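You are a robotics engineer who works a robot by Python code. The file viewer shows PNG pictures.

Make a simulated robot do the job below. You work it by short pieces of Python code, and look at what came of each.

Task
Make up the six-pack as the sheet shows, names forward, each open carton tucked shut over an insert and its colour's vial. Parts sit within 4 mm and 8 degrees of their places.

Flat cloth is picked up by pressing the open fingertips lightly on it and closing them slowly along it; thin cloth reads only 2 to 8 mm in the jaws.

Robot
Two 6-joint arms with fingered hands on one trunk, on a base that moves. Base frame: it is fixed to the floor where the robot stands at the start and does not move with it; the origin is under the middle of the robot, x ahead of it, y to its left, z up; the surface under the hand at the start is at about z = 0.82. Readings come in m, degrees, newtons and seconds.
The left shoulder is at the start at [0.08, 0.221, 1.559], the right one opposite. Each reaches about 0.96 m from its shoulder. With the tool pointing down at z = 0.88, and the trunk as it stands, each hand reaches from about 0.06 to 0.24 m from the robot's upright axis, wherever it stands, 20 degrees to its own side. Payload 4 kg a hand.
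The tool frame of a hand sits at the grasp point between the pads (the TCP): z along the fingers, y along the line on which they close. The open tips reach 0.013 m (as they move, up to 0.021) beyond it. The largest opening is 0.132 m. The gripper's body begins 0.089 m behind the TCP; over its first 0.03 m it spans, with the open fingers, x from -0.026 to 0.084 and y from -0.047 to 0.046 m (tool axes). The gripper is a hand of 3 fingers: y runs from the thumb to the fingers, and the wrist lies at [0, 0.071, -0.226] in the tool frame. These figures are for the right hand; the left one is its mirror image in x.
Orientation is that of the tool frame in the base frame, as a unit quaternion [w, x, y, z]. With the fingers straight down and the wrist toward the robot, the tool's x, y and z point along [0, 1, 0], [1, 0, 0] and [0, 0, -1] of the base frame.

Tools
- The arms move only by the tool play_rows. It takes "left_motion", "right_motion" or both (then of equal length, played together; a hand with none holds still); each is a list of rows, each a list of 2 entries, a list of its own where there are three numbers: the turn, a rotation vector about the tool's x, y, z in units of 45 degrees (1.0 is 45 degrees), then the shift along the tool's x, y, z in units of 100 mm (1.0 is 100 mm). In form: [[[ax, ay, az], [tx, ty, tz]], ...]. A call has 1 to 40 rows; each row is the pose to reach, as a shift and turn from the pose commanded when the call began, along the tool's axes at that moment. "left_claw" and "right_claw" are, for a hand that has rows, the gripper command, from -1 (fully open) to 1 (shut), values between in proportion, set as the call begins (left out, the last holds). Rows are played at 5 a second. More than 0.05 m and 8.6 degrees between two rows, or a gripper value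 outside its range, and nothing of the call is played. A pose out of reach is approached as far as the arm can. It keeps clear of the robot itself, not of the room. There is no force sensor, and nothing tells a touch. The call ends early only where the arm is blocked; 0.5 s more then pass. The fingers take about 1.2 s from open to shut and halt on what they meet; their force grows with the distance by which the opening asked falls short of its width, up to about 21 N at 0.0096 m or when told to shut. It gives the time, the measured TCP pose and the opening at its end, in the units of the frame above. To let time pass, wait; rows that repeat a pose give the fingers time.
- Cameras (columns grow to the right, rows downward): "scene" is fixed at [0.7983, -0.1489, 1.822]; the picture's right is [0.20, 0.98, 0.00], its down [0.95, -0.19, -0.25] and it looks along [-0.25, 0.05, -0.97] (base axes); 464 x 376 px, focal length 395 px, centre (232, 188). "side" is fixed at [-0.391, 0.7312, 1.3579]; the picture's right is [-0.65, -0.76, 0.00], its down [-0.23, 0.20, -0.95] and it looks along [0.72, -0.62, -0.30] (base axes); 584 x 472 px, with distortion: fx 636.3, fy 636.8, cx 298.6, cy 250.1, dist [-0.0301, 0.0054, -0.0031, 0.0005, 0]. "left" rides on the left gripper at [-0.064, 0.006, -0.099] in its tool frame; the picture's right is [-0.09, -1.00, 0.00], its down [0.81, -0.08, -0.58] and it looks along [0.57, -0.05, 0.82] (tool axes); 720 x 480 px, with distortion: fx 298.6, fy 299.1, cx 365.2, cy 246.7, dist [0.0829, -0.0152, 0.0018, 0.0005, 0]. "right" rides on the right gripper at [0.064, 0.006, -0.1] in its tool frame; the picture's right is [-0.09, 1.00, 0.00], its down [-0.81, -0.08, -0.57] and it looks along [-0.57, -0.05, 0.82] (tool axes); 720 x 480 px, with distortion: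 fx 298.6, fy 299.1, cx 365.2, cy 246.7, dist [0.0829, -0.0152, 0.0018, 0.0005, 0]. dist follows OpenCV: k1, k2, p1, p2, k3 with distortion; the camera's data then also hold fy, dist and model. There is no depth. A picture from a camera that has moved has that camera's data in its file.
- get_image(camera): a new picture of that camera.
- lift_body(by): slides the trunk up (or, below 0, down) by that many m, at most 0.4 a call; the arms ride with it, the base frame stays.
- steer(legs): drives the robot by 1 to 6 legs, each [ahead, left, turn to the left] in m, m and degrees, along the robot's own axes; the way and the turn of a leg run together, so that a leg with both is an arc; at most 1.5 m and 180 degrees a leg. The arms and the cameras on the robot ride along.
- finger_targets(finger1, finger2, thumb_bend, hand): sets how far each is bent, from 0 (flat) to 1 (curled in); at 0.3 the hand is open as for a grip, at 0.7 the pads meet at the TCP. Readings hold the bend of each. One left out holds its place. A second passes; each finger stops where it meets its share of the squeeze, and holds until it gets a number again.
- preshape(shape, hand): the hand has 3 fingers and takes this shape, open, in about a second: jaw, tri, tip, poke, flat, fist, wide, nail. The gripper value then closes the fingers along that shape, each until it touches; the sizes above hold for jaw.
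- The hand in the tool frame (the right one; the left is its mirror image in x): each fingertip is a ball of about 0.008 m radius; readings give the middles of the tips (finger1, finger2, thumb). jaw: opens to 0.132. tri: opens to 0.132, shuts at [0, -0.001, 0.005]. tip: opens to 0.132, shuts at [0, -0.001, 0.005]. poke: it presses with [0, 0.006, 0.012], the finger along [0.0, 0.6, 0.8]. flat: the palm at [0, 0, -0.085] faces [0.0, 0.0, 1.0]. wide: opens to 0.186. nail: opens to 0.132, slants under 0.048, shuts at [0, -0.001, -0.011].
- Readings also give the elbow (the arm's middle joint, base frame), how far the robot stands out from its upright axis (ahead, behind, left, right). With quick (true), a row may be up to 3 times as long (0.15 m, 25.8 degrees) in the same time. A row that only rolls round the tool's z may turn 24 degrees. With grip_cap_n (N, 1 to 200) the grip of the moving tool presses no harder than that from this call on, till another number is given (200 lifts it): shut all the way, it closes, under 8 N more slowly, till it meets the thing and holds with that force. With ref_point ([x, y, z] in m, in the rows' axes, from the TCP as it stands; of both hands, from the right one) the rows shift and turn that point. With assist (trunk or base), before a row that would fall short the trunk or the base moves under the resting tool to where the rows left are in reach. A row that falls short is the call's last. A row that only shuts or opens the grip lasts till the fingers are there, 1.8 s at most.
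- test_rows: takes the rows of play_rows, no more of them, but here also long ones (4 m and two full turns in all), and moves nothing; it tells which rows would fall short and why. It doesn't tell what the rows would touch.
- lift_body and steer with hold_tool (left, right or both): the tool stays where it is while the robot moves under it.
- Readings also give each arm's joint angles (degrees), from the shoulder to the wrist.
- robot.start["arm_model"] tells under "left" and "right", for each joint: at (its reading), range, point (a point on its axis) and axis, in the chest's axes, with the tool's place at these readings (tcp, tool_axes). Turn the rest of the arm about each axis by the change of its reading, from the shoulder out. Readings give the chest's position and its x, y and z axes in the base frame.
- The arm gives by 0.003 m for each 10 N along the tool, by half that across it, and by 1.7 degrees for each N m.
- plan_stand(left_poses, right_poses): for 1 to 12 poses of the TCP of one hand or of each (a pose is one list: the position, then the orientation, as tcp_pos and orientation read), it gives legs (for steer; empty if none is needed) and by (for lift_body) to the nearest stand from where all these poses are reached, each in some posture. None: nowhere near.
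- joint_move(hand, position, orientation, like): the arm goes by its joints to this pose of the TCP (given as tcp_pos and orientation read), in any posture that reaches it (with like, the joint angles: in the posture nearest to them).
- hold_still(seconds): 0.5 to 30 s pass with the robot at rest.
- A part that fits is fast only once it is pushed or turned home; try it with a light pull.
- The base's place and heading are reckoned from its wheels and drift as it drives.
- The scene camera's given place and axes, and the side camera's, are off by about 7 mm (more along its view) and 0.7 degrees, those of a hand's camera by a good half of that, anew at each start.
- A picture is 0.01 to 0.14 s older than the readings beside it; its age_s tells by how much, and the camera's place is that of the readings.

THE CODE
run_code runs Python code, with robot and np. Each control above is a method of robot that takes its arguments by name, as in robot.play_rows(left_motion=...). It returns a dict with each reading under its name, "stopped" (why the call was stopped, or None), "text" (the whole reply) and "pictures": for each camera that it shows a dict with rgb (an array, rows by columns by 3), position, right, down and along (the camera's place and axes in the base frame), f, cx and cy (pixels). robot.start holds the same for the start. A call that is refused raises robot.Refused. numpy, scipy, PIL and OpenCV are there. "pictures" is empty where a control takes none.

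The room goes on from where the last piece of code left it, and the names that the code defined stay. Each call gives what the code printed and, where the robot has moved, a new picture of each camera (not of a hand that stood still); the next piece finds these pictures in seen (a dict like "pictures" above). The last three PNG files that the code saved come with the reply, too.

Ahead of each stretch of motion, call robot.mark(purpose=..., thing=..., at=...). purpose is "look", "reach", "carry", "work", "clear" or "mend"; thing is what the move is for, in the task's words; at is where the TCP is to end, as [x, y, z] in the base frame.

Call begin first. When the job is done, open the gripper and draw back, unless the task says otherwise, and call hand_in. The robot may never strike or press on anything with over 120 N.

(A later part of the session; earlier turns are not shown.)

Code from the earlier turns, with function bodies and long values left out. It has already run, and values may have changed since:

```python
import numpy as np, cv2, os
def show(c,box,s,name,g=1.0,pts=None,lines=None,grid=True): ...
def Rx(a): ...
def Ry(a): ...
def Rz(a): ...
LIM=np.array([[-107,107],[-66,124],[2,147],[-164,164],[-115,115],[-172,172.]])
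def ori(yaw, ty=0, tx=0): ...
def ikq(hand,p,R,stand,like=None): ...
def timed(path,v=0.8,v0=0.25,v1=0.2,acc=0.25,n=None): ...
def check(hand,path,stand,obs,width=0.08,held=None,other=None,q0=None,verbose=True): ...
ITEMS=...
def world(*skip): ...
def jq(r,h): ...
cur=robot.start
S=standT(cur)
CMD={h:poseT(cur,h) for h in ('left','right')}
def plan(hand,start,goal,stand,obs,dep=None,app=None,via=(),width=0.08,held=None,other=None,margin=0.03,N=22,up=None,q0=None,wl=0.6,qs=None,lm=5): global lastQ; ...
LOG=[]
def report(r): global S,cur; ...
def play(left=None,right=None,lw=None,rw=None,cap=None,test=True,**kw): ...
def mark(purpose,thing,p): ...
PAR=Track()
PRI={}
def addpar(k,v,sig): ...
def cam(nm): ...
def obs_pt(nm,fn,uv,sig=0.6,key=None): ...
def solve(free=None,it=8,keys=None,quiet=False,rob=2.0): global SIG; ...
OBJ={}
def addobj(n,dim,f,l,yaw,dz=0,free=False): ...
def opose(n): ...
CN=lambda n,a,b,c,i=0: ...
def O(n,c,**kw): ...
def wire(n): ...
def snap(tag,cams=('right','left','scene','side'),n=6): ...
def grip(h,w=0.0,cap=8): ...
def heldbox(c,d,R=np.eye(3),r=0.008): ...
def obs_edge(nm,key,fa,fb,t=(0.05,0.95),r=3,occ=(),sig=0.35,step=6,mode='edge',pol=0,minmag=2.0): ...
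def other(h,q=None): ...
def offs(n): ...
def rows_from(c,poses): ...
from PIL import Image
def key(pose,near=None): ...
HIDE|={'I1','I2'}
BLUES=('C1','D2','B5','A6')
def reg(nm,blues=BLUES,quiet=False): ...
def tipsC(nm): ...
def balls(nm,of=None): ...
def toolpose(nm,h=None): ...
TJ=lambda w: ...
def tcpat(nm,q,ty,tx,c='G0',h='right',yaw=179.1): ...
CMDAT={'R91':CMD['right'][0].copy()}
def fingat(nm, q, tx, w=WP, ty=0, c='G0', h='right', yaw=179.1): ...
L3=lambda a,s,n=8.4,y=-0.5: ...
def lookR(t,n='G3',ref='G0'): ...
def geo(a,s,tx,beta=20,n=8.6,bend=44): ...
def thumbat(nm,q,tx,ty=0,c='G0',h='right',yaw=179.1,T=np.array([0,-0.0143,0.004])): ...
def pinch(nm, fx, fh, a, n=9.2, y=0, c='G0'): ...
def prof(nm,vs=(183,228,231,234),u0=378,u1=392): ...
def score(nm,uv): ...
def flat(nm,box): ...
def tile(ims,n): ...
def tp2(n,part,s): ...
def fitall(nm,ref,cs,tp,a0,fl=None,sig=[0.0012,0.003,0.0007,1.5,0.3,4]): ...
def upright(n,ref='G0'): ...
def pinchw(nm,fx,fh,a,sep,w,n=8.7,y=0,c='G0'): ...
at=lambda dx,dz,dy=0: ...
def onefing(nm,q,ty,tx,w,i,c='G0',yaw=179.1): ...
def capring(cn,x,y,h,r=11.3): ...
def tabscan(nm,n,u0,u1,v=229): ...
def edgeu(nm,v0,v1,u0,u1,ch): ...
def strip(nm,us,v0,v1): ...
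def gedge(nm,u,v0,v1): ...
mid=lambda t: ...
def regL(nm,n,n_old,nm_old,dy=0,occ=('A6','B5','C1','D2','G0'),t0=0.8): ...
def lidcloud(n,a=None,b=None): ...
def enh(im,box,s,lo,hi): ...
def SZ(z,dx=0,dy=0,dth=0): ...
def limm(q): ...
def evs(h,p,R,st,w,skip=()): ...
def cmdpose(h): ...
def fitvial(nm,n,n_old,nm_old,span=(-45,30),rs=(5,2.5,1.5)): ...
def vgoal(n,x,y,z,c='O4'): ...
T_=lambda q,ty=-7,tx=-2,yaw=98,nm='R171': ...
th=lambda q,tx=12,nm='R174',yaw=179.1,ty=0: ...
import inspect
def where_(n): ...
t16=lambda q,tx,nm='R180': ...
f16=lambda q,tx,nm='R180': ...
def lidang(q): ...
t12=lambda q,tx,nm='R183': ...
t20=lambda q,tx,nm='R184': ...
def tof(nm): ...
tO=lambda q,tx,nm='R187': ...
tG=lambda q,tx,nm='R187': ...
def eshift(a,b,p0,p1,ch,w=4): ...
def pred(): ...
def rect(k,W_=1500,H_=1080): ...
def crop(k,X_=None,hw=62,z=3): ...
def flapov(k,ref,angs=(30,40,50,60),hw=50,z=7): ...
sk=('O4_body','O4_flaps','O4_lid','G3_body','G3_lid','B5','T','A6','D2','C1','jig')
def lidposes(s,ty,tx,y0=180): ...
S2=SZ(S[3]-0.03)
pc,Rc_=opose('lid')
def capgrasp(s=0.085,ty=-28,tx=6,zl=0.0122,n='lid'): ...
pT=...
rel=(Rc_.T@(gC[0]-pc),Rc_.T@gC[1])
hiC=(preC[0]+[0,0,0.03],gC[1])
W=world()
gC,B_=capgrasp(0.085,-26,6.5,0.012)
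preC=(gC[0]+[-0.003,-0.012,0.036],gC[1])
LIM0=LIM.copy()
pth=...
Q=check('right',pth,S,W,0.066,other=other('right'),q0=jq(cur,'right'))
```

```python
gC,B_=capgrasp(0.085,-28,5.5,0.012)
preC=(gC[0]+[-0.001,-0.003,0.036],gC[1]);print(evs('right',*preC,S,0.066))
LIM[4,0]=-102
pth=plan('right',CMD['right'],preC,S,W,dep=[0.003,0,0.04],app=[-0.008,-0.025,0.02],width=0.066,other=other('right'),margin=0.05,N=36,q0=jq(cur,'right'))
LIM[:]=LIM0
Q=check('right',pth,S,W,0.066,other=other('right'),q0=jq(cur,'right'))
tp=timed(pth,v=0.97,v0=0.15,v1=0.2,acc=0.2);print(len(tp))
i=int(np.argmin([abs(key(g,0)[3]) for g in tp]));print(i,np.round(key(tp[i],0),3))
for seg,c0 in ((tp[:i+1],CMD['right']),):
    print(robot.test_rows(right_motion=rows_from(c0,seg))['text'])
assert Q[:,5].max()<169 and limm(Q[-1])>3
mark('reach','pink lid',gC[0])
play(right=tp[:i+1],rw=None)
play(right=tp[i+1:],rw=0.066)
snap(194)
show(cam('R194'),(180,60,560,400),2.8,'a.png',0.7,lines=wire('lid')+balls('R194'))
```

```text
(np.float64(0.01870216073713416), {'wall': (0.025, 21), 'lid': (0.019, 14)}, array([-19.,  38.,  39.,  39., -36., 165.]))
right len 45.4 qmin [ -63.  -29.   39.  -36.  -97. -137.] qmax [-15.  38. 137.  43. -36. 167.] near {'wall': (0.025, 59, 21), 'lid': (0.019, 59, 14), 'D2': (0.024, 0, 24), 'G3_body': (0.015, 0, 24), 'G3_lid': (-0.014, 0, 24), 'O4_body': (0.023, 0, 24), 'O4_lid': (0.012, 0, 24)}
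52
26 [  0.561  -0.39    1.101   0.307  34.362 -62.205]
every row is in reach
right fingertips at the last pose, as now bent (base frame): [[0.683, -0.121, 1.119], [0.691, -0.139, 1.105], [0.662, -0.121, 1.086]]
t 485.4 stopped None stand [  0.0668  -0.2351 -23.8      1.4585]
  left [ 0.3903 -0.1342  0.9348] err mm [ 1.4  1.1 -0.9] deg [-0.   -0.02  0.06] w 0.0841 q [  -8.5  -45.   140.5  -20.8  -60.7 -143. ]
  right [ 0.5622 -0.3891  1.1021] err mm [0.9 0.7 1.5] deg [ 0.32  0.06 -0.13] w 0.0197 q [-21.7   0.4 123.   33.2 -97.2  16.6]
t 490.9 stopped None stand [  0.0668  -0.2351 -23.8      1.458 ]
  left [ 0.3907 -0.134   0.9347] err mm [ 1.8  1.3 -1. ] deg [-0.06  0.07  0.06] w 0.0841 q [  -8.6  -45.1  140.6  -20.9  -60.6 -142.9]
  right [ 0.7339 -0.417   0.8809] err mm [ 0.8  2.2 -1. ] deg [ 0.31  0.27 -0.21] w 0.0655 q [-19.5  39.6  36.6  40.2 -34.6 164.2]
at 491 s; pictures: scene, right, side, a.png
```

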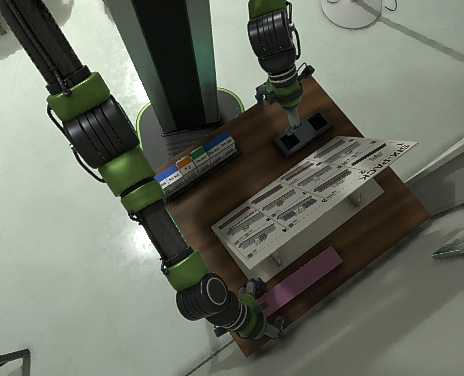

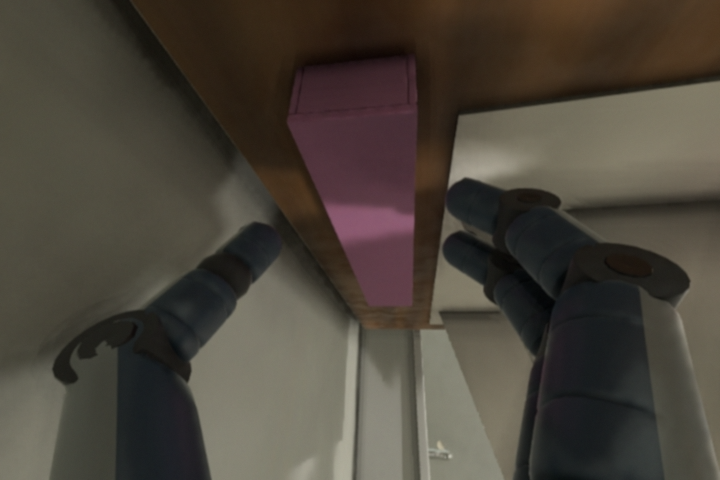

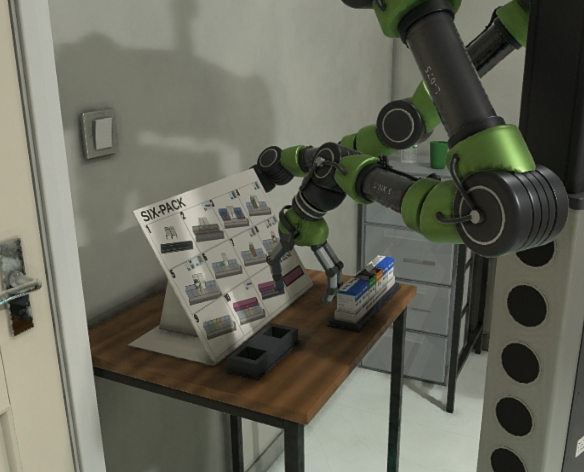

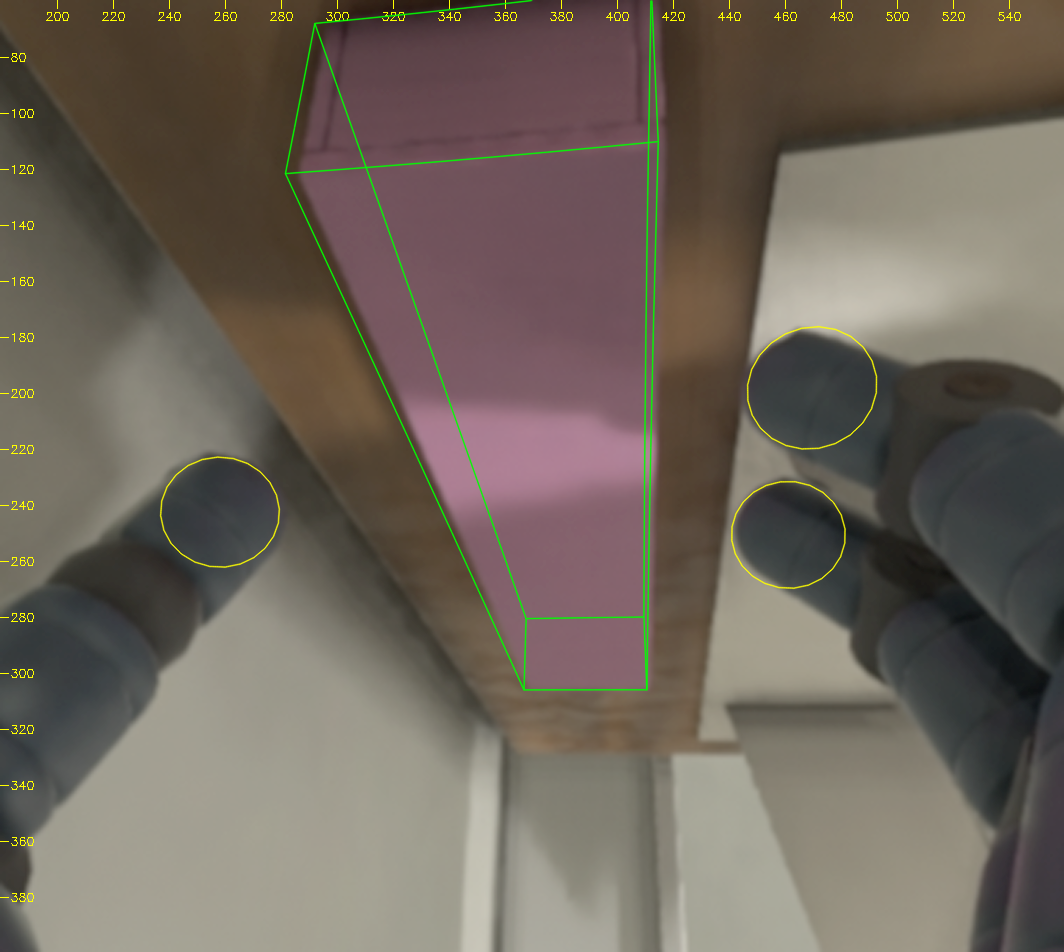

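```python
show(cam('R194'),(275,45,430,135),7,'a.png',0.5)
show(cam('R194'),(350,270,430,320),12,'b.png',0.6)
d=np.abs(cam('S194')['rgb'].astype(float)-cam('S155')['rgb'].astype(float)).mean(2)
Image.fromarray(cv2.resize(np.clip(d*5,0,255).astype(np.uint8),None,fx=2.4,fy=2.4)).save('c.png')
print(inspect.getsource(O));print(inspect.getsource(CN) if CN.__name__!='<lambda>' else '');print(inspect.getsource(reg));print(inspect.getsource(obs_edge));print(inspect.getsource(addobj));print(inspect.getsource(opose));print(PRI['d_lid'],PAR['d_tray'],PAR['wall'])
```

```text
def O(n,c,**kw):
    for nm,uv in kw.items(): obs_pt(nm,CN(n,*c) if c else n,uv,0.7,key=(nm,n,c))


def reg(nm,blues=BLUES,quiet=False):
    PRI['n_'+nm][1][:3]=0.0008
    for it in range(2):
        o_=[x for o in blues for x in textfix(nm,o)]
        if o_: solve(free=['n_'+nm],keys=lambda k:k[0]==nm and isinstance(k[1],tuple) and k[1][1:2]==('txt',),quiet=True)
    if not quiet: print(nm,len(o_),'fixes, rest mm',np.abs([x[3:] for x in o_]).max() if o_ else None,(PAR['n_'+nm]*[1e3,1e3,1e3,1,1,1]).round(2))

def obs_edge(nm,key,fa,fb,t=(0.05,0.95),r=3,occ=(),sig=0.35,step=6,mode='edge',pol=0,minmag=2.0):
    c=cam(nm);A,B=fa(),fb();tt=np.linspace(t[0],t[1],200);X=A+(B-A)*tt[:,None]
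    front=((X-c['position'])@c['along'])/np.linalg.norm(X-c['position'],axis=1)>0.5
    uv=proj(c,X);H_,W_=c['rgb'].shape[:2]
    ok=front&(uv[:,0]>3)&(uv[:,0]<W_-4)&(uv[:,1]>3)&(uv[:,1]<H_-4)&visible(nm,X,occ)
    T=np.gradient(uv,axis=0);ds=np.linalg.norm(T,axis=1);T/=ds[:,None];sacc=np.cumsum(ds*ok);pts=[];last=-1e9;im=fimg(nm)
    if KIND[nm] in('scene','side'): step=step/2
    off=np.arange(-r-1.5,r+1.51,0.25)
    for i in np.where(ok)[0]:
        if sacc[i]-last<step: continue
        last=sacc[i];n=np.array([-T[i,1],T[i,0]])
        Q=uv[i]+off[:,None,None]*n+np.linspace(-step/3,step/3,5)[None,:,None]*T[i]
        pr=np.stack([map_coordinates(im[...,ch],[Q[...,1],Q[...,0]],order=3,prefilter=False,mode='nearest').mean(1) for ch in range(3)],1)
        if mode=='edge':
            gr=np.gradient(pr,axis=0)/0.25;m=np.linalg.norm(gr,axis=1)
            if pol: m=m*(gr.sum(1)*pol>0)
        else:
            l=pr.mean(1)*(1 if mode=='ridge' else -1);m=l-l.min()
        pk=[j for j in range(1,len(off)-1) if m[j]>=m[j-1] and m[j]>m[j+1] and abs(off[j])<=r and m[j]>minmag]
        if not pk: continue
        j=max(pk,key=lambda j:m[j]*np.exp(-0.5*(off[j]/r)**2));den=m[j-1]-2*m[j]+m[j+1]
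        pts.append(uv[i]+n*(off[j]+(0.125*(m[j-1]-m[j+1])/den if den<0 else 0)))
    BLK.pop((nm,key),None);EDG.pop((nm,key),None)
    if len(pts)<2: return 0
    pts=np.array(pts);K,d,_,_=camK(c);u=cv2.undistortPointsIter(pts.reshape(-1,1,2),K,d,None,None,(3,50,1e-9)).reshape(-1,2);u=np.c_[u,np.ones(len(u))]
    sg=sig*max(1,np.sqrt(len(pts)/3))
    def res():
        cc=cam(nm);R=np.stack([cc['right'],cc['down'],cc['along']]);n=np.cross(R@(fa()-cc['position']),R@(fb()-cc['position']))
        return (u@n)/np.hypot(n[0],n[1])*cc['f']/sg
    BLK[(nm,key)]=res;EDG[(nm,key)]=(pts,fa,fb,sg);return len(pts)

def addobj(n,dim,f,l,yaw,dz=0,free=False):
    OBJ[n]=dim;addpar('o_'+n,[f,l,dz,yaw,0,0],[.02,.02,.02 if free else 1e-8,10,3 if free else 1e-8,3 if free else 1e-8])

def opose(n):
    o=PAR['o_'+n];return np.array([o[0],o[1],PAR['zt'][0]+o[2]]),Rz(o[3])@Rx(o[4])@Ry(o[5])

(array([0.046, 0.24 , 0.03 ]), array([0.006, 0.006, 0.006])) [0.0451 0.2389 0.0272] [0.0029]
at 491 s; pictures: a.png, b.png, c.png
```

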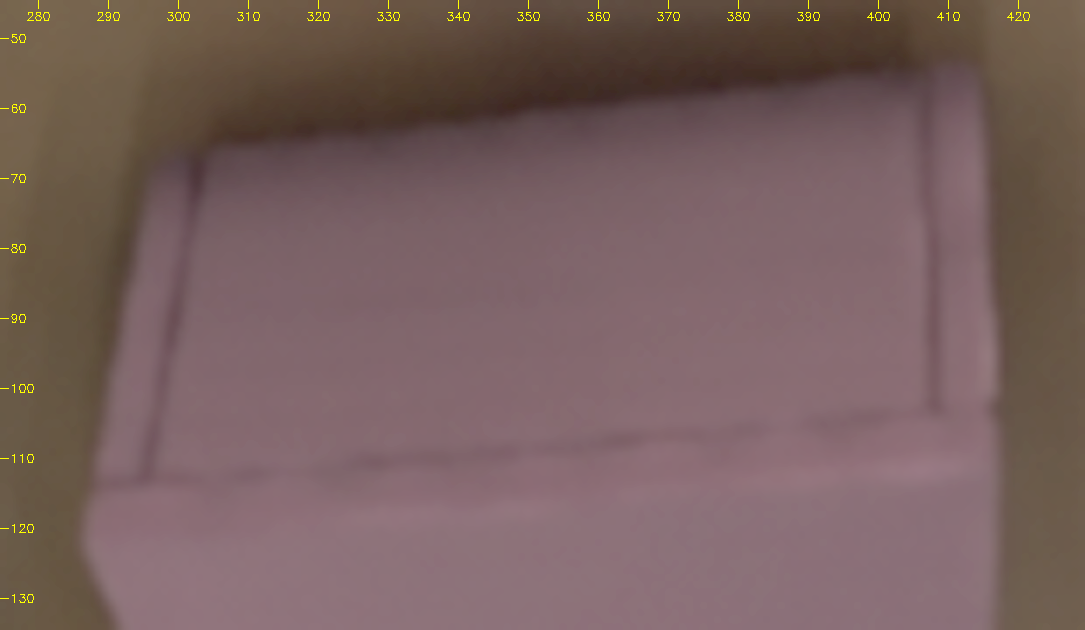

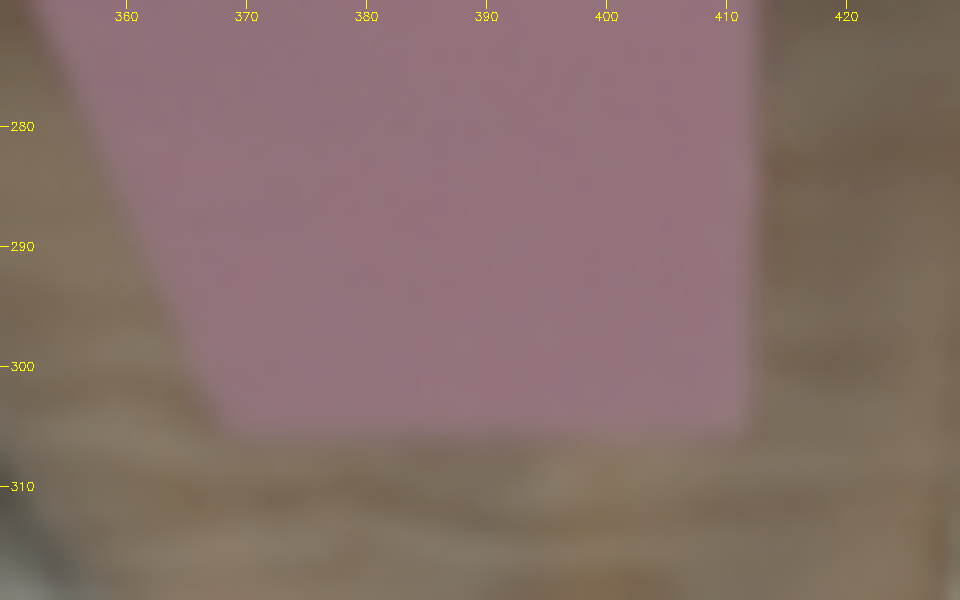

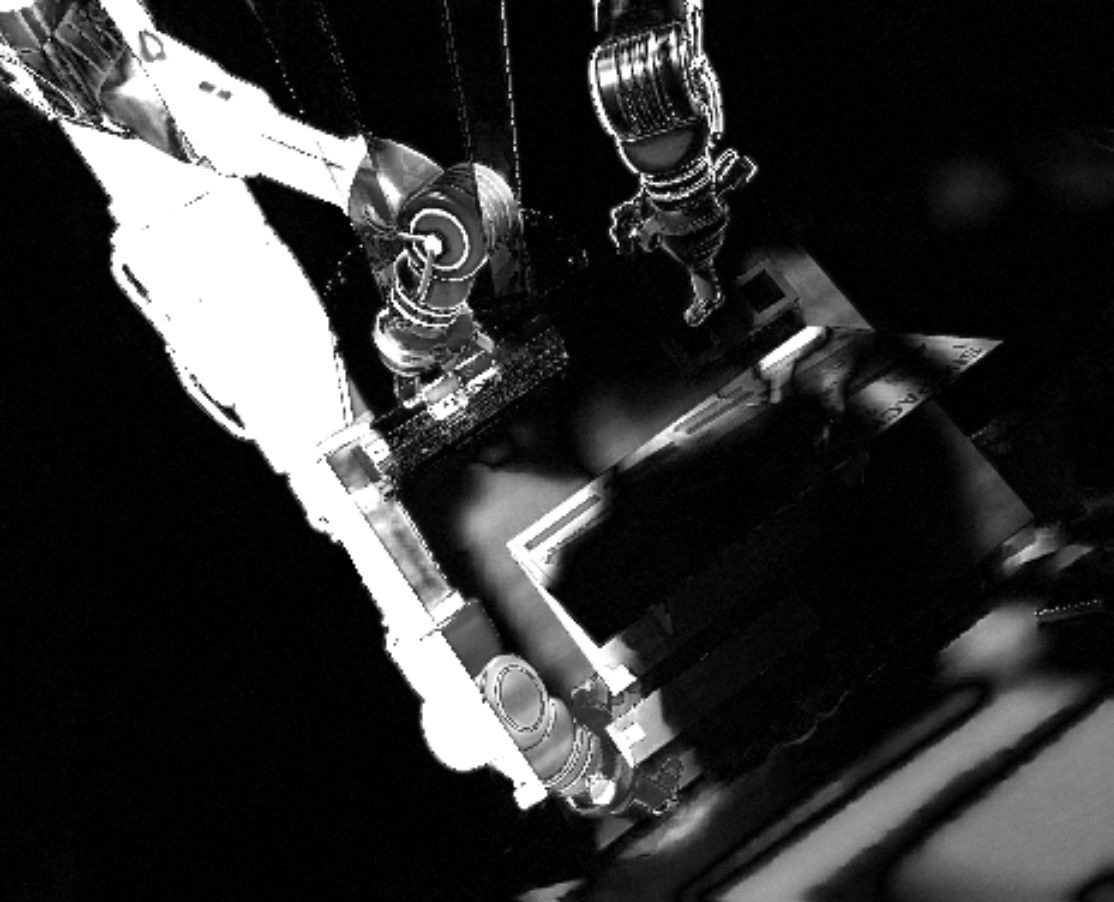

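```python
addpar('d_cap',[0.0451,0.2389,0.028],[0.0004,0.0005,0.002]);OBJ['cap']='d_cap';o=PAR['o_lid'];addpar('o_cap',[o[0],o[1],0,o[3],0,0],[.005,.005,.003,2,0.5,0.5]);HIDE.add('cap')
def capfit(nm,n,cs,free,edges=(),r=2.5):
    ks=[]
    for c,uv in cs.items(): obs_pt(nm,CN(n,*c),uv,0.9,key=(nm,n,c));ks.append((nm,n,c))
    solve(free=free,keys=lambda k:k in ks,quiet=True)
    for a,b,t in edges:
        if obs_edge(nm,(n,a,b),CN(n,*a),CN(n,*b),t=t,r=r,step=5): ks.append((nm,(n,a,b)))
    solve(free=free,keys=lambda k:k in ks);print(PAR['o_'+n].round(4),SIG['o_'+n].round(4),PAR['d_cap'].round(4));return ks
EC=[((1,-1,1),(1,1,1),(0.02,0.97)),((-1,-1,1),(-1,1,1),(0.02,0.97)),((1,1,1),(-1,1,1),(0.1,0.9)),((1,-1,0),(-1,-1,0),(0.1,0.9)),((1,-1,0),(1,-1,1),(0.1,0.9)),((-1,-1,0),(-1,-1,1),(0.1,0.9))]
ks_=capfit('R194','cap',{(1,-1,1):(286.3,121.5),(-1,-1,1):(417.3,110.5),(1,-1,0):(296,66),(-1,-1,0):(414.5,53.5),(1,1,1):(368.3,305.7),(-1,1,1):(411.8,305.5)},['o_cap','d_cap'],EC)
CMDAT['R194']=CMD['right'][0].copy()
pc,Rc_=opose('cap');print((tipsC('R194')-pc)@Rc_*1000,toolpose('R194')[0]-CMDAT['R194'])
show(cam('R194'),(260,40,450,320),3.6,'a.png',0.6,lines=wire('cap'))
```

```text
cost 5 blocks 12 bad []
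[ 0.7354 -0.3293 -0.0006 -1.475  -0.0381  0.0166] [0.0002 0.0006 0.0007 0.0725 0.1338 0.2315] [0.0452 0.2388 0.0292]
[[-41.4258 -93.8165  47.2263]
 [-40.4266 -72.6767  58.5666]
 [ 41.707  -88.0835  59.7592]] [-0.0006  0.0022 -0.0013]
at 491 s; pictures: a.png
```

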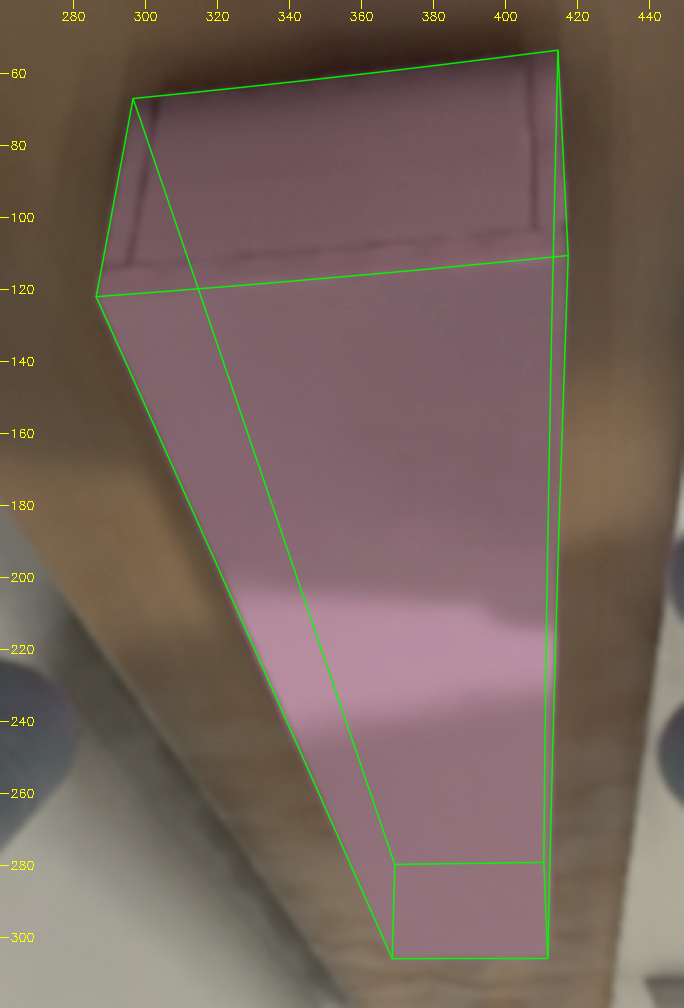

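```python
def body(by):
    z0=cur['chest position'][2];r=robot.lift_body(by=by);LOG.append(r);dz=r['chest position'][2]-z0
    for h in CMD: CMD[h]=(CMD[h][0]+[0,0,dz],CMD[h][1])
    report(r);print('dz',round(dz,4),r['stopped']);return r
mark('reach','pink lid',CMD['right'][0]+[0,0,-0.035])
body(-0.035)
snap(195,('right',))
print((tipsC('R195')-pc)@Rc_*1000)
show(cam('R195'),(200,60,540,380),3,'a.png',0.6,lines=wire('cap')+balls('R195'))
```

```text
t 492.0 stopped None stand [  0.0668  -0.2351 -23.8      1.4255]
  left [ 0.3885 -0.1344  0.9025] err mm [-0.4  0.9 -0.7] deg [-0.   -0.02  0.06] w 0.0841 q [  -8.7  -45.2  140.3  -21.   -60.4 -142.6]
  right [ 0.7351 -0.4171  0.847 ] err mm [ 2.   2.2 -2.4] deg [ 0.31  0.27 -0.21] w 0.0655 q [-19.5  39.8  35.9  40.7 -34.2 163.6]
dz -0.0325 None
[[-39.7    -93.489   13.208 ]
 [-38.7295 -72.3518  24.5554]
 [ 43.4086 -87.7239  25.8857]]
at 492 s; pictures: scene, right, left, side, a.png
```

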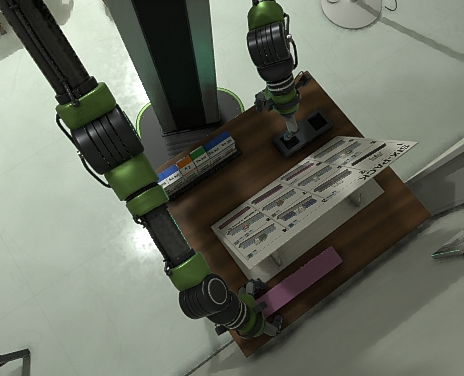

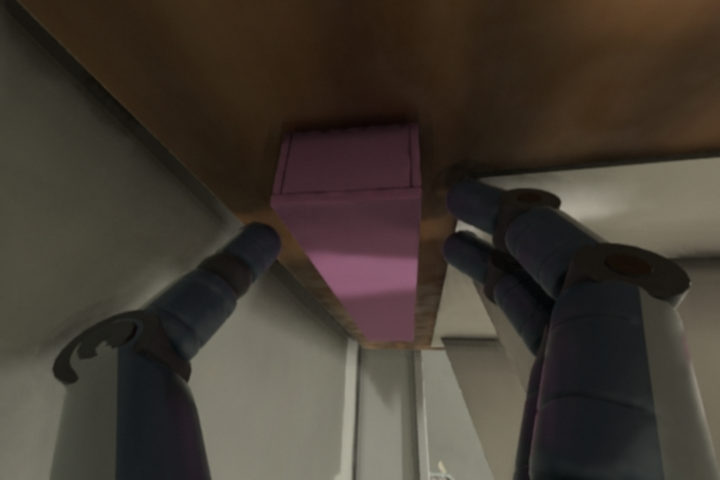

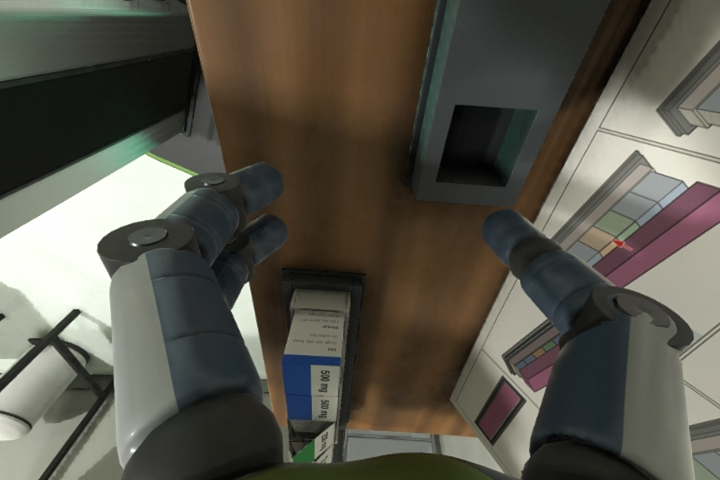

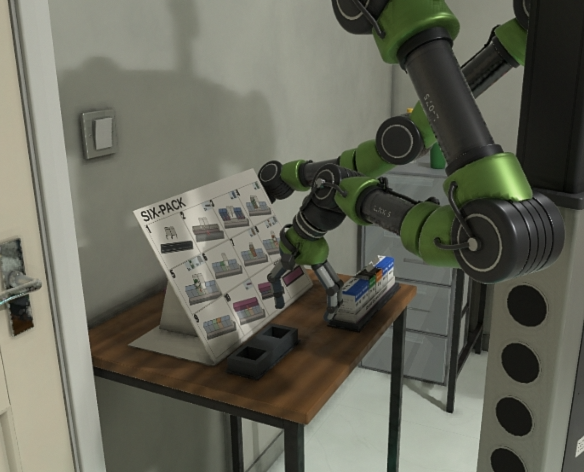

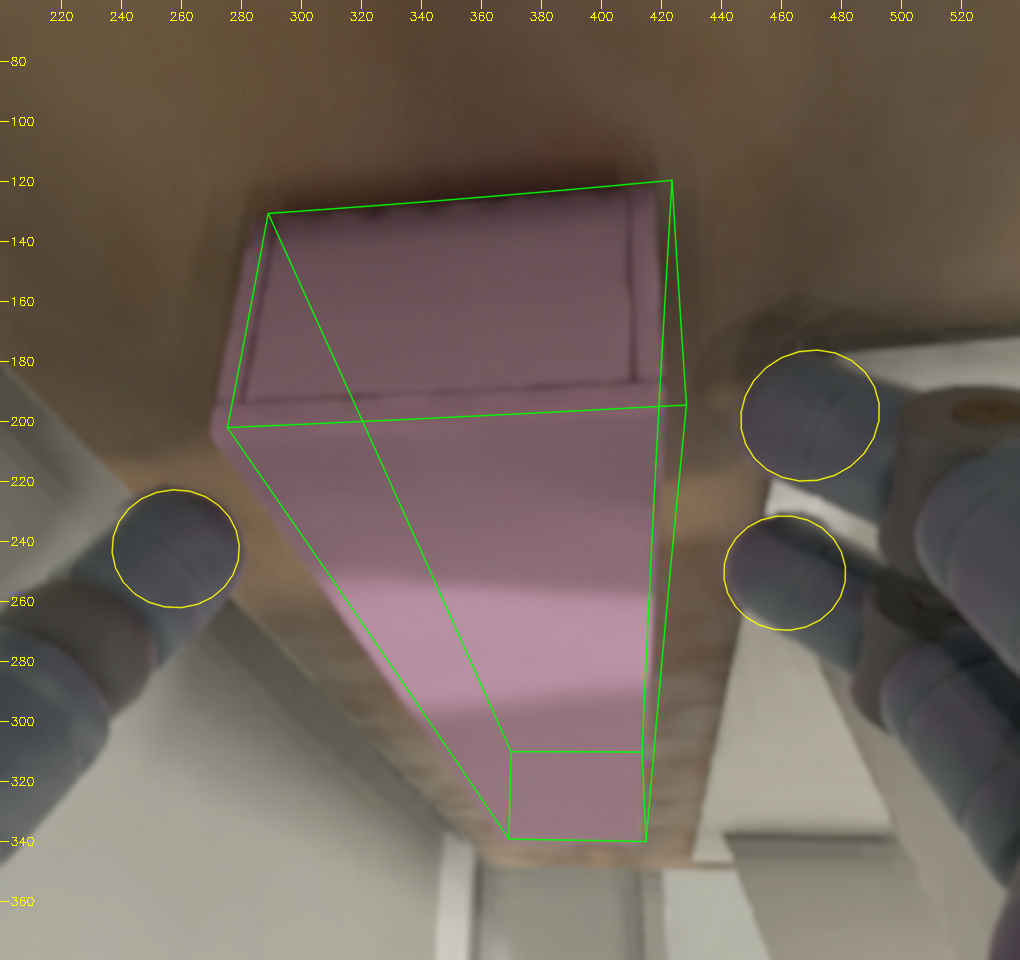

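```python
for h in CMD: CMD[h]=(CMD[h][0]+[0,0,-0.002],CMD[h][1])
grip('right',0.0,12)
snap(196,('right',),n=8);print(cur['right_fingertips'],cur['right_bend'])
show(cam('R196'),(220,90,520,370),3.4,'a.png',0.6,lines=balls('R196'))
if 0.039<cur['right_width']<0.048:
    mark('carry','pink lid',CMD['right'][0]+[0,0,0.105]);body(0.105)
    snap(197,('right','left'),n=10);print(cur['right_fingertips'])
    show(cam('R197'),(220,90,520,370),3.4,'b.png',0.6,lines=balls('R197'))
```

```text
t 493.8 stopped None stand [  0.0668  -0.2351 -23.8      1.4255]
  left [ 0.3888 -0.1346  0.9022] err mm [-0.1  0.7  1. ] deg [-0.06  0.07  0.06] w 0.0841 q [  -8.7  -45.2  140.3  -21.   -60.4 -142.6]
  right [ 0.7352 -0.417   0.8468] err mm [ 2.1  2.2 -0.6] deg [ 0.31  0.27 -0.21] w 0.0428 q [-19.5  39.8  35.8  40.7 -34.1 163.6]
[[0.0119, 0.029, 0.0053], [-0.012, 0.0298, 0.0052], [-0.0007, -0.0284, 0.003]] [0.57, 0.57, 0.57]
t 495.7 stopped None stand [  0.0668  -0.2351 -23.8      1.5277]
  left [ 0.3908 -0.1349  1.0056] err mm [1.9 0.4 2.2] deg [-0.06  0.07  0.06] w 0.0841 q [  -8.6  -45.1  140.7  -20.9  -60.7 -142.9]
  right [ 0.7341 -0.4181  0.9512] err mm [1.  1.2 1.6] deg [ 0.31  0.27 -0.21] w 0.0428 q [-19.5  39.3  37.3  39.8 -34.8 164.6]
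dz 0.1022 None
[[0.0119, 0.029, 0.0053], [-0.012, 0.0298, 0.0052], [-0.0007, -0.0284, 0.003]]
at 496 s; pictures: scene, right, left, side, a.png, b.png
```

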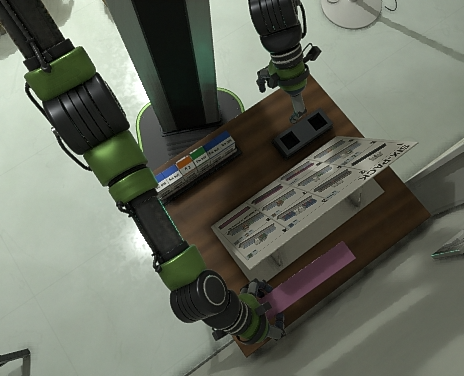

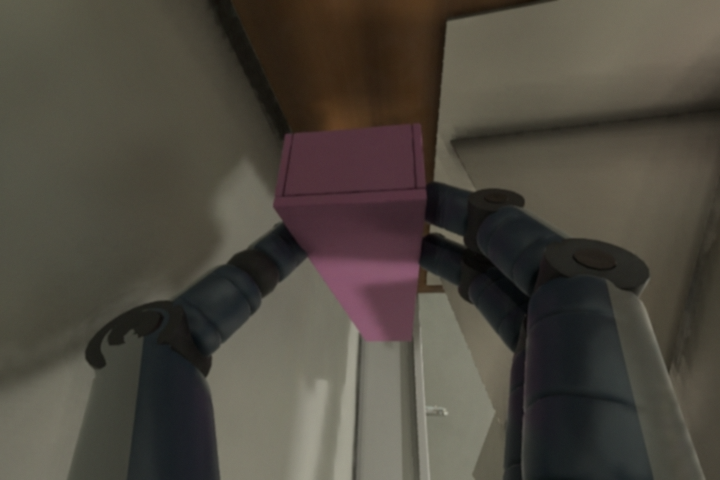

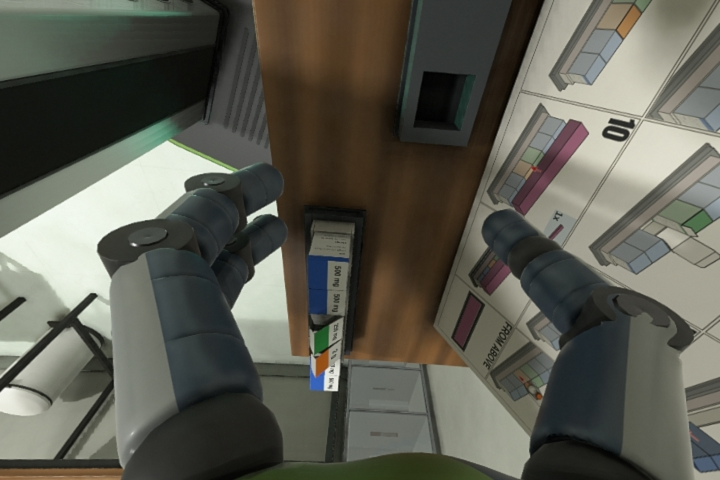

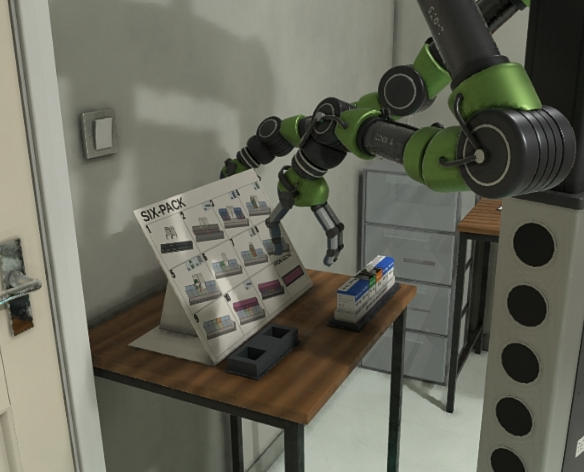

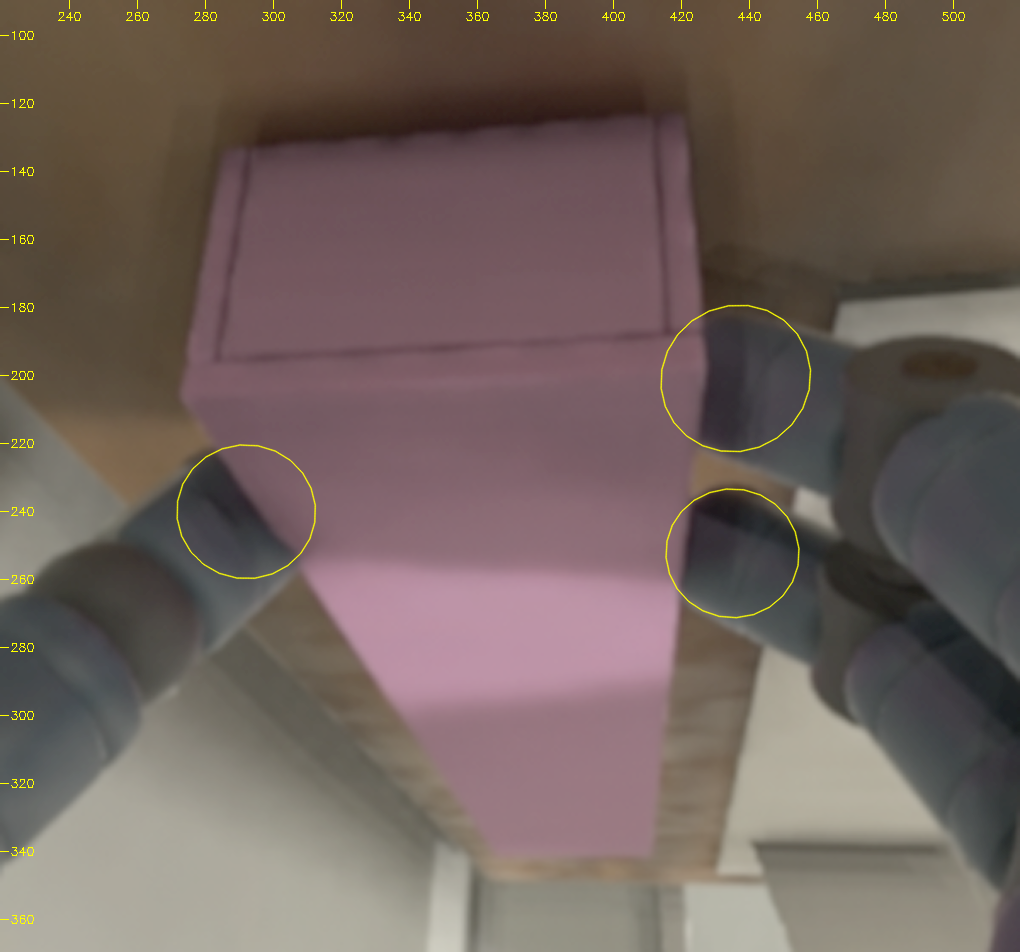

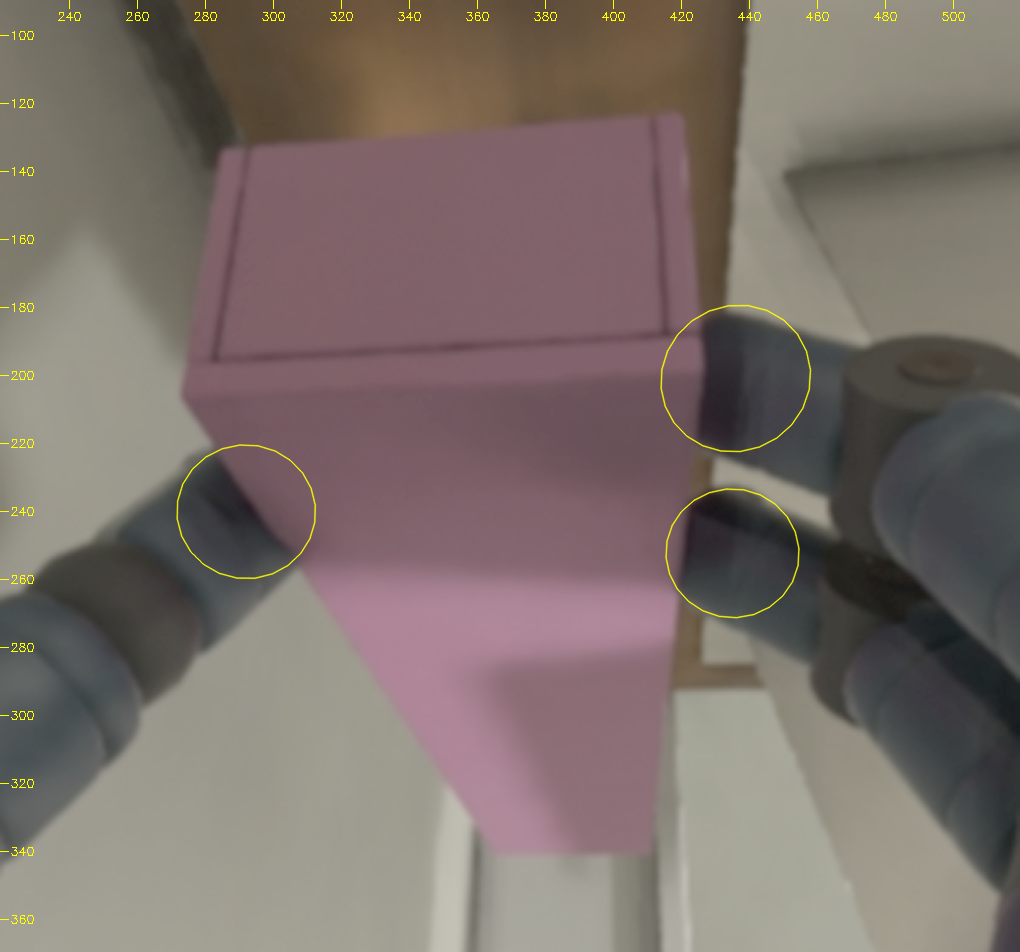

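```python
CMDAT['R197']=CMD['right'][0].copy()
o=PAR['o_cap'];addpar('o_cap2',[o[0],o[1],0.104,o[3],0,0],[.01,.01,.01,3,3,3]);OBJ['cap2']='d_cap';HIDE.add('cap2')
ks2=capfit('R197','cap2',{(1,-1,1):(272.5,206.3),(-1,-1,1):(426.5,198.5),(1,-1,0):(284.5,133.2),(-1,-1,0):(420.3,122.8),(1,1,1):(364.7,341),(-1,1,1):(411,341)},['o_cap2'],[(a,b,((0.45,0.97) if a[1]!=b[1] else t)) for a,b,t in EC])
solve(free=['o_cap','o_cap2','d_cap'],keys=lambda k:k in ks2+ks_);print(PAR['o_cap2'].round(4),SIG['o_cap2'].round(4),PAR['d_cap'].round(4))
pt,Rt=toolpose('R197');p2_,R2_=opose('cap2');HP,HR=Rt.T@(p2_-pt),Rt.T@R2_   # cap (bottom centre) in the tool frame
print(HP,(tipsC('R197')-p2_)@R2_*1000)
show(cam('R197'),(250,100,450,360),4,'a.png',0.6,lines=wire('cap2'))
regL('L197') if False else None
print(BLUES,[(n,OBJ[n]) for n in BLUES],PAR[OBJ['A6']],PAR[OBJ['G0']])
show(cam('L197'),(280,195,380,400),5,'b.png',0.7,lines=sum([wire(n) for n in ('C1','A6')],[]))
```

```text
cost 11 blocks 12 bad []
[ 0.7367 -0.3301  0.1058 -2.3328 -0.1108 -0.8498] [0.0001 0.0001 0.0001 0.051  0.058  0.2218] [0.0452 0.2388 0.0292]
cost 16 blocks 24 bad []
[ 0.7367 -0.3301  0.1058 -2.3302 -0.1212 -0.8448] [0.0002 0.0006 0.0004 0.0524 0.0819 0.2218] [0.0452 0.2388 0.0293]
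[-0.0651  0.0046  0.0631] [[-28.6755 -94.3108  13.2029]
 [-29.3192 -73.1165  24.4736]
 [ 28.5931 -86.4207  23.1154]]
('C1', 'D2', 'B5', 'A6') [('C1', 'd_carton'), ('D2', 'd_carton'), ('B5', 'd_carton'), ('A6', 'd_carton')] [0.0379 0.0379 0.0675] [0.0379 0.0379 0.0668]
at 496 s; pictures: a.png, b.png
```

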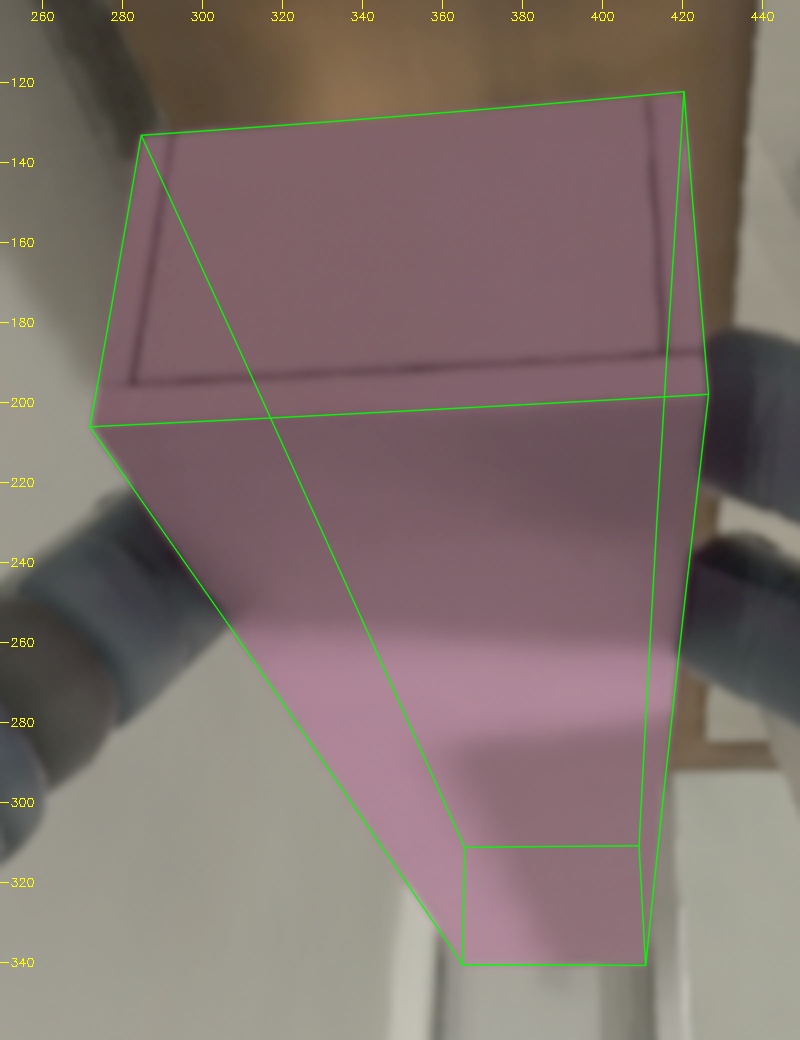

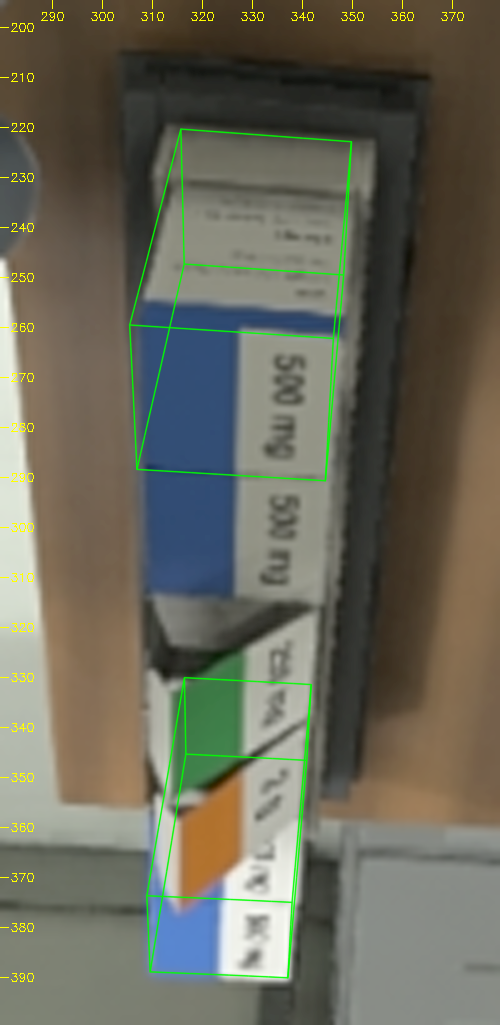

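```python
pT_,RT_=opose('T');ZTOP=np.mean([opose(n)[0][2] for n in BLUES])+0.0675;print(ZTOP,[(n,(offs(n)*1000).round(1).tolist(),PAR['o_'+n][3:].round(1).tolist()) for n in ('C1','D2','G0','O0','B5','A6')])
HC=PAR['d_cap'][2];WI=0.01965;LI=0.1165
def cappose(xb,yr,h,al=0,ga=0,dyaw=0):
    # cap pose from its lower inner back-right corner: xb,yr,h in mm in the tray frame (h above the carton tops); al: back lower; ga: left end higher
    R=Rz(PAR['o_T'][3]+dyaw)@Rx(ga)@Ry(al);c=np.r_[(pT_+RT_@[xb/1000,yr/1000,0])[:2],ZTOP+h/1000]
    return c-R@[WI,-LI,0],R
def toolfor(cp,e=np.zeros(3),E=np.eye(3)):
    R=cp[1]@HR.T;return cp[0]-R@HP-e,E.T@R
held=heldbox(HP+HR@[0,0,HC/2],PAR['d_cap'],HR)
hov=toolfor(cappose(21,-119,32,4,0.5));print(np.round(key(hov,150),4),evs('right',*hov,S,0.043))
gL=(np.array([0.356,-0.178,0.915]),ori(179,22));print(evs('left',*gL,S,0.084))
W=world('lid');qL=ikq('left',*gL,S)
res=[]
for via in ([(np.array([0.70,-0.43,1.15]),ori(178,-30,25)),(np.array([0.5,-0.44,1.13]),ori(178,-30,20))],[(np.array([0.72,-0.66,0.97]),ori(180,-30,10)),(np.array([0.45,-0.66,0.97]),ori(180,-30,10))]):
    try:
        pth=plan('right',CMD['right'],hov,S,W,app=[0.004,0,0.02],via=via,width=0.043,held=held,other=other('right',qL),margin=0.035,N=26,q0=jq(cur,'right'))
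        Q=check('right',pth,S,W,0.043,held=held,other=other('right',qL),q0=jq(cur,'right'));res.append(pth)
        for g in pth[::3]: print('  ',np.round(key(g,150),3))
    except Exception as ex: print(ex)
```

```text
0.8966980771325382 [('C1', [0.1, 96.7, 3.0], [-0.4, 0.0, 0.0]), ('D2', [0.7, 58.8, 3.0], [-0.4, 0.0, 0.0]), ('G0', [0.4, 20.4, 3.0], [-0.9, 0.0, 0.0]), ('O0', [0.5, -20.0, 3.1], [-0.9, 0.0, 0.0]), ('B5', [0.0, -60.0, 3.1], [-0.2, 0.0, 0.0]), ('A6', [-0.6, -98.1, 3.1], [-0.5, 0.0, 0.0])]
[  0.3533  -0.4547   0.9553 176.5358 -28.5255  -0.9347] (np.float64(0.03077439527405569), {'col': (0.031, 37)}, array([ -2., -22., 116.,  37., -65., 165.]))
(np.float64(0.032100160606276046), {'col': (0.032, 37)}, array([  -1.,  -49.,  124.,    0.,  -30., -148.]))
right len 68.1 qmin [ -19.  -22.   39.   14.  -79. -144.] qmax [ 17.  43. 129.  66. -36. 165.] near {'sheet': (0.033, 13, 5), 'strutR': (-0.009, 4, 32), 'wall': (-0.107, 17, 32), 'table': (0.032, 7, 27), 'jig': (0.034, 51, 35), 'A6': (0.03, 59, 33), 'C1': (0.03, 57, 35), 'D2': (0.03, 56, 35), 'G3_lid': (0.034, 56, 35), 'column': (0.027, 40, 49)}
   [  0.733  -0.419   0.95  178.453 -28.      5.5  ]
   [  0.725  -0.508   1.043 241.641  30.688   2.56 ]
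   [  0.847  -0.473   1.141  14.09   40.343 -87.002]
   [  0.814  -0.495   1.154  47.714 -17.181 -93.562]
   [  0.603  -0.567   1.048  46.924 -57.031 -87.13 ]
   [  0.547  -0.625   1.036  36.218 -55.535 -87.821]
   [  0.519  -0.628   1.06    9.542 -18.69  -93.591]
   [  0.481  -0.612   1.064 325.873  29.645 -73.037]
   [  0.389  -0.561   1.031 237.147  24.784 -13.046]
   [  0.357  -0.455   0.975 176.536 -28.525  -0.935]
out of reach [ 0.72 -0.66  0.97]
at 496 s; pictures: none, as the robot has not moved
```

```python
def q_at(p,yaw,ty,tx,like=None):
    try: return ikq('right',np.array(p),ori(yaw,ty,tx),S,jq(cur,'right') if like is None else like).round(0).astype(int).tolist()
    except ValueError: return None
for p in ((0.73,-0.43,1.05),(0.70,-0.44,1.15),(0.6,-0.45,1.17),(0.48,-0.45,1.12),(0.39,-0.455,1.03)):
    print(p,[(tx,ty,q_at(p,178,ty,tx)) for tx,ty in ((15,-28),(25,-28),(35,-28),(25,-40))])
for p in ((0.73,-0.55,0.955),(0.69,-0.65,0.96),(0.58,-0.68,0.97),(0.45,-0.64,0.97),(0.38,-0.54,0.975)):
    print(p,[(yaw,tx,q_at(p,yaw,-28,tx)) for yaw,tx in ((178,5),(178,15),(190,10))])
```

```text
(0.73, -0.43, 1.05) [(15, -28, [-19, 27, 72, 27, -44, 182]), (25, -28, [-20, 21, 77, 25, -34, 184]), (35, -28, [-21, 16, 79, 22, -21, 187]), (25, -40, [-16, 21, 73, 42, -32, 178])]
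(0.7, -0.44, 1.15) [(15, -28, [-17, 26, 91, 22, -61, 190]), (25, -28, [-18, 20, 96, 19, -50, 192]), (35, -28, [-20, 14, 99, 15, -38, 195]), (25, -40, [-15, 19, 93, 31, -48, 193])]
(0.6, -0.45, 1.17) [(15, -28, [-14, 13, 113, 23, -71, 191]), (25, -28, [-15, 7, 117, 20, -59, 192]), (35, -28, [-17, 1, 120, 16, -46, 195]), (25, -40, [-11, 6, 114, 32, -57, 194])]
(0.48, -0.45, 1.12) [(15, -28, [-11, -7, 128, 27, -68, 186]), (25, -28, [-12, -14, 130, 26, -53, 185]), (35, -28, [-14, -20, 131, 25, -37, 185]), (25, -40, [-6, -14, 127, 40, -53, 184])]
(0.39, -0.455, 1.03) [(15, -28, [-4, -25, 127, 38, -55, 168]), (25, -28, [-4, -31, 127, 45, -40, 161]), (35, -28, [-6, -36, 125, 60, -26, 146]), (25, -40, [4, -29, 122, 60, -47, 157])]
(0.73, -0.55, 0.955) [(178, 5, [-7, 47, 23, 53, -39, 144]), (178, 15, [-7, 35, 43, 54, -36, 146]), (190, 10, None)]
(0.69, -0.65, 0.96) [(178, 5, [3, 46, 26, 54, -48, 138]), (178, 15, [4, 35, 44, 58, -45, 138]), (190, 10, None)]
(0.58, -0.68, 0.97) [(178, 5, [12, 24, 65, 47, -66, 148]), (178, 15, [13, 18, 72, 54, -59, 144]), (190, 10, [13, 27, 60, 54, -71, 135])]
(0.45, -0.64, 0.97) [(178, 5, [18, 3, 94, 47, -76, 149]), (178, 15, [20, -2, 97, 54, -68, 144]), (190, 10, [19, 5, 90, 53, -81, 139])]
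(0.38, -0.54, 0.975) [(178, 5, [12, -15, 113, 45, -72, 154]), (178, 15, [15, -20, 114, 52, -63, 147]), (190, 10, [14, -13, 110, 52, -78, 143])]
at 496 s; pictures: none, as the robot has not moved
```

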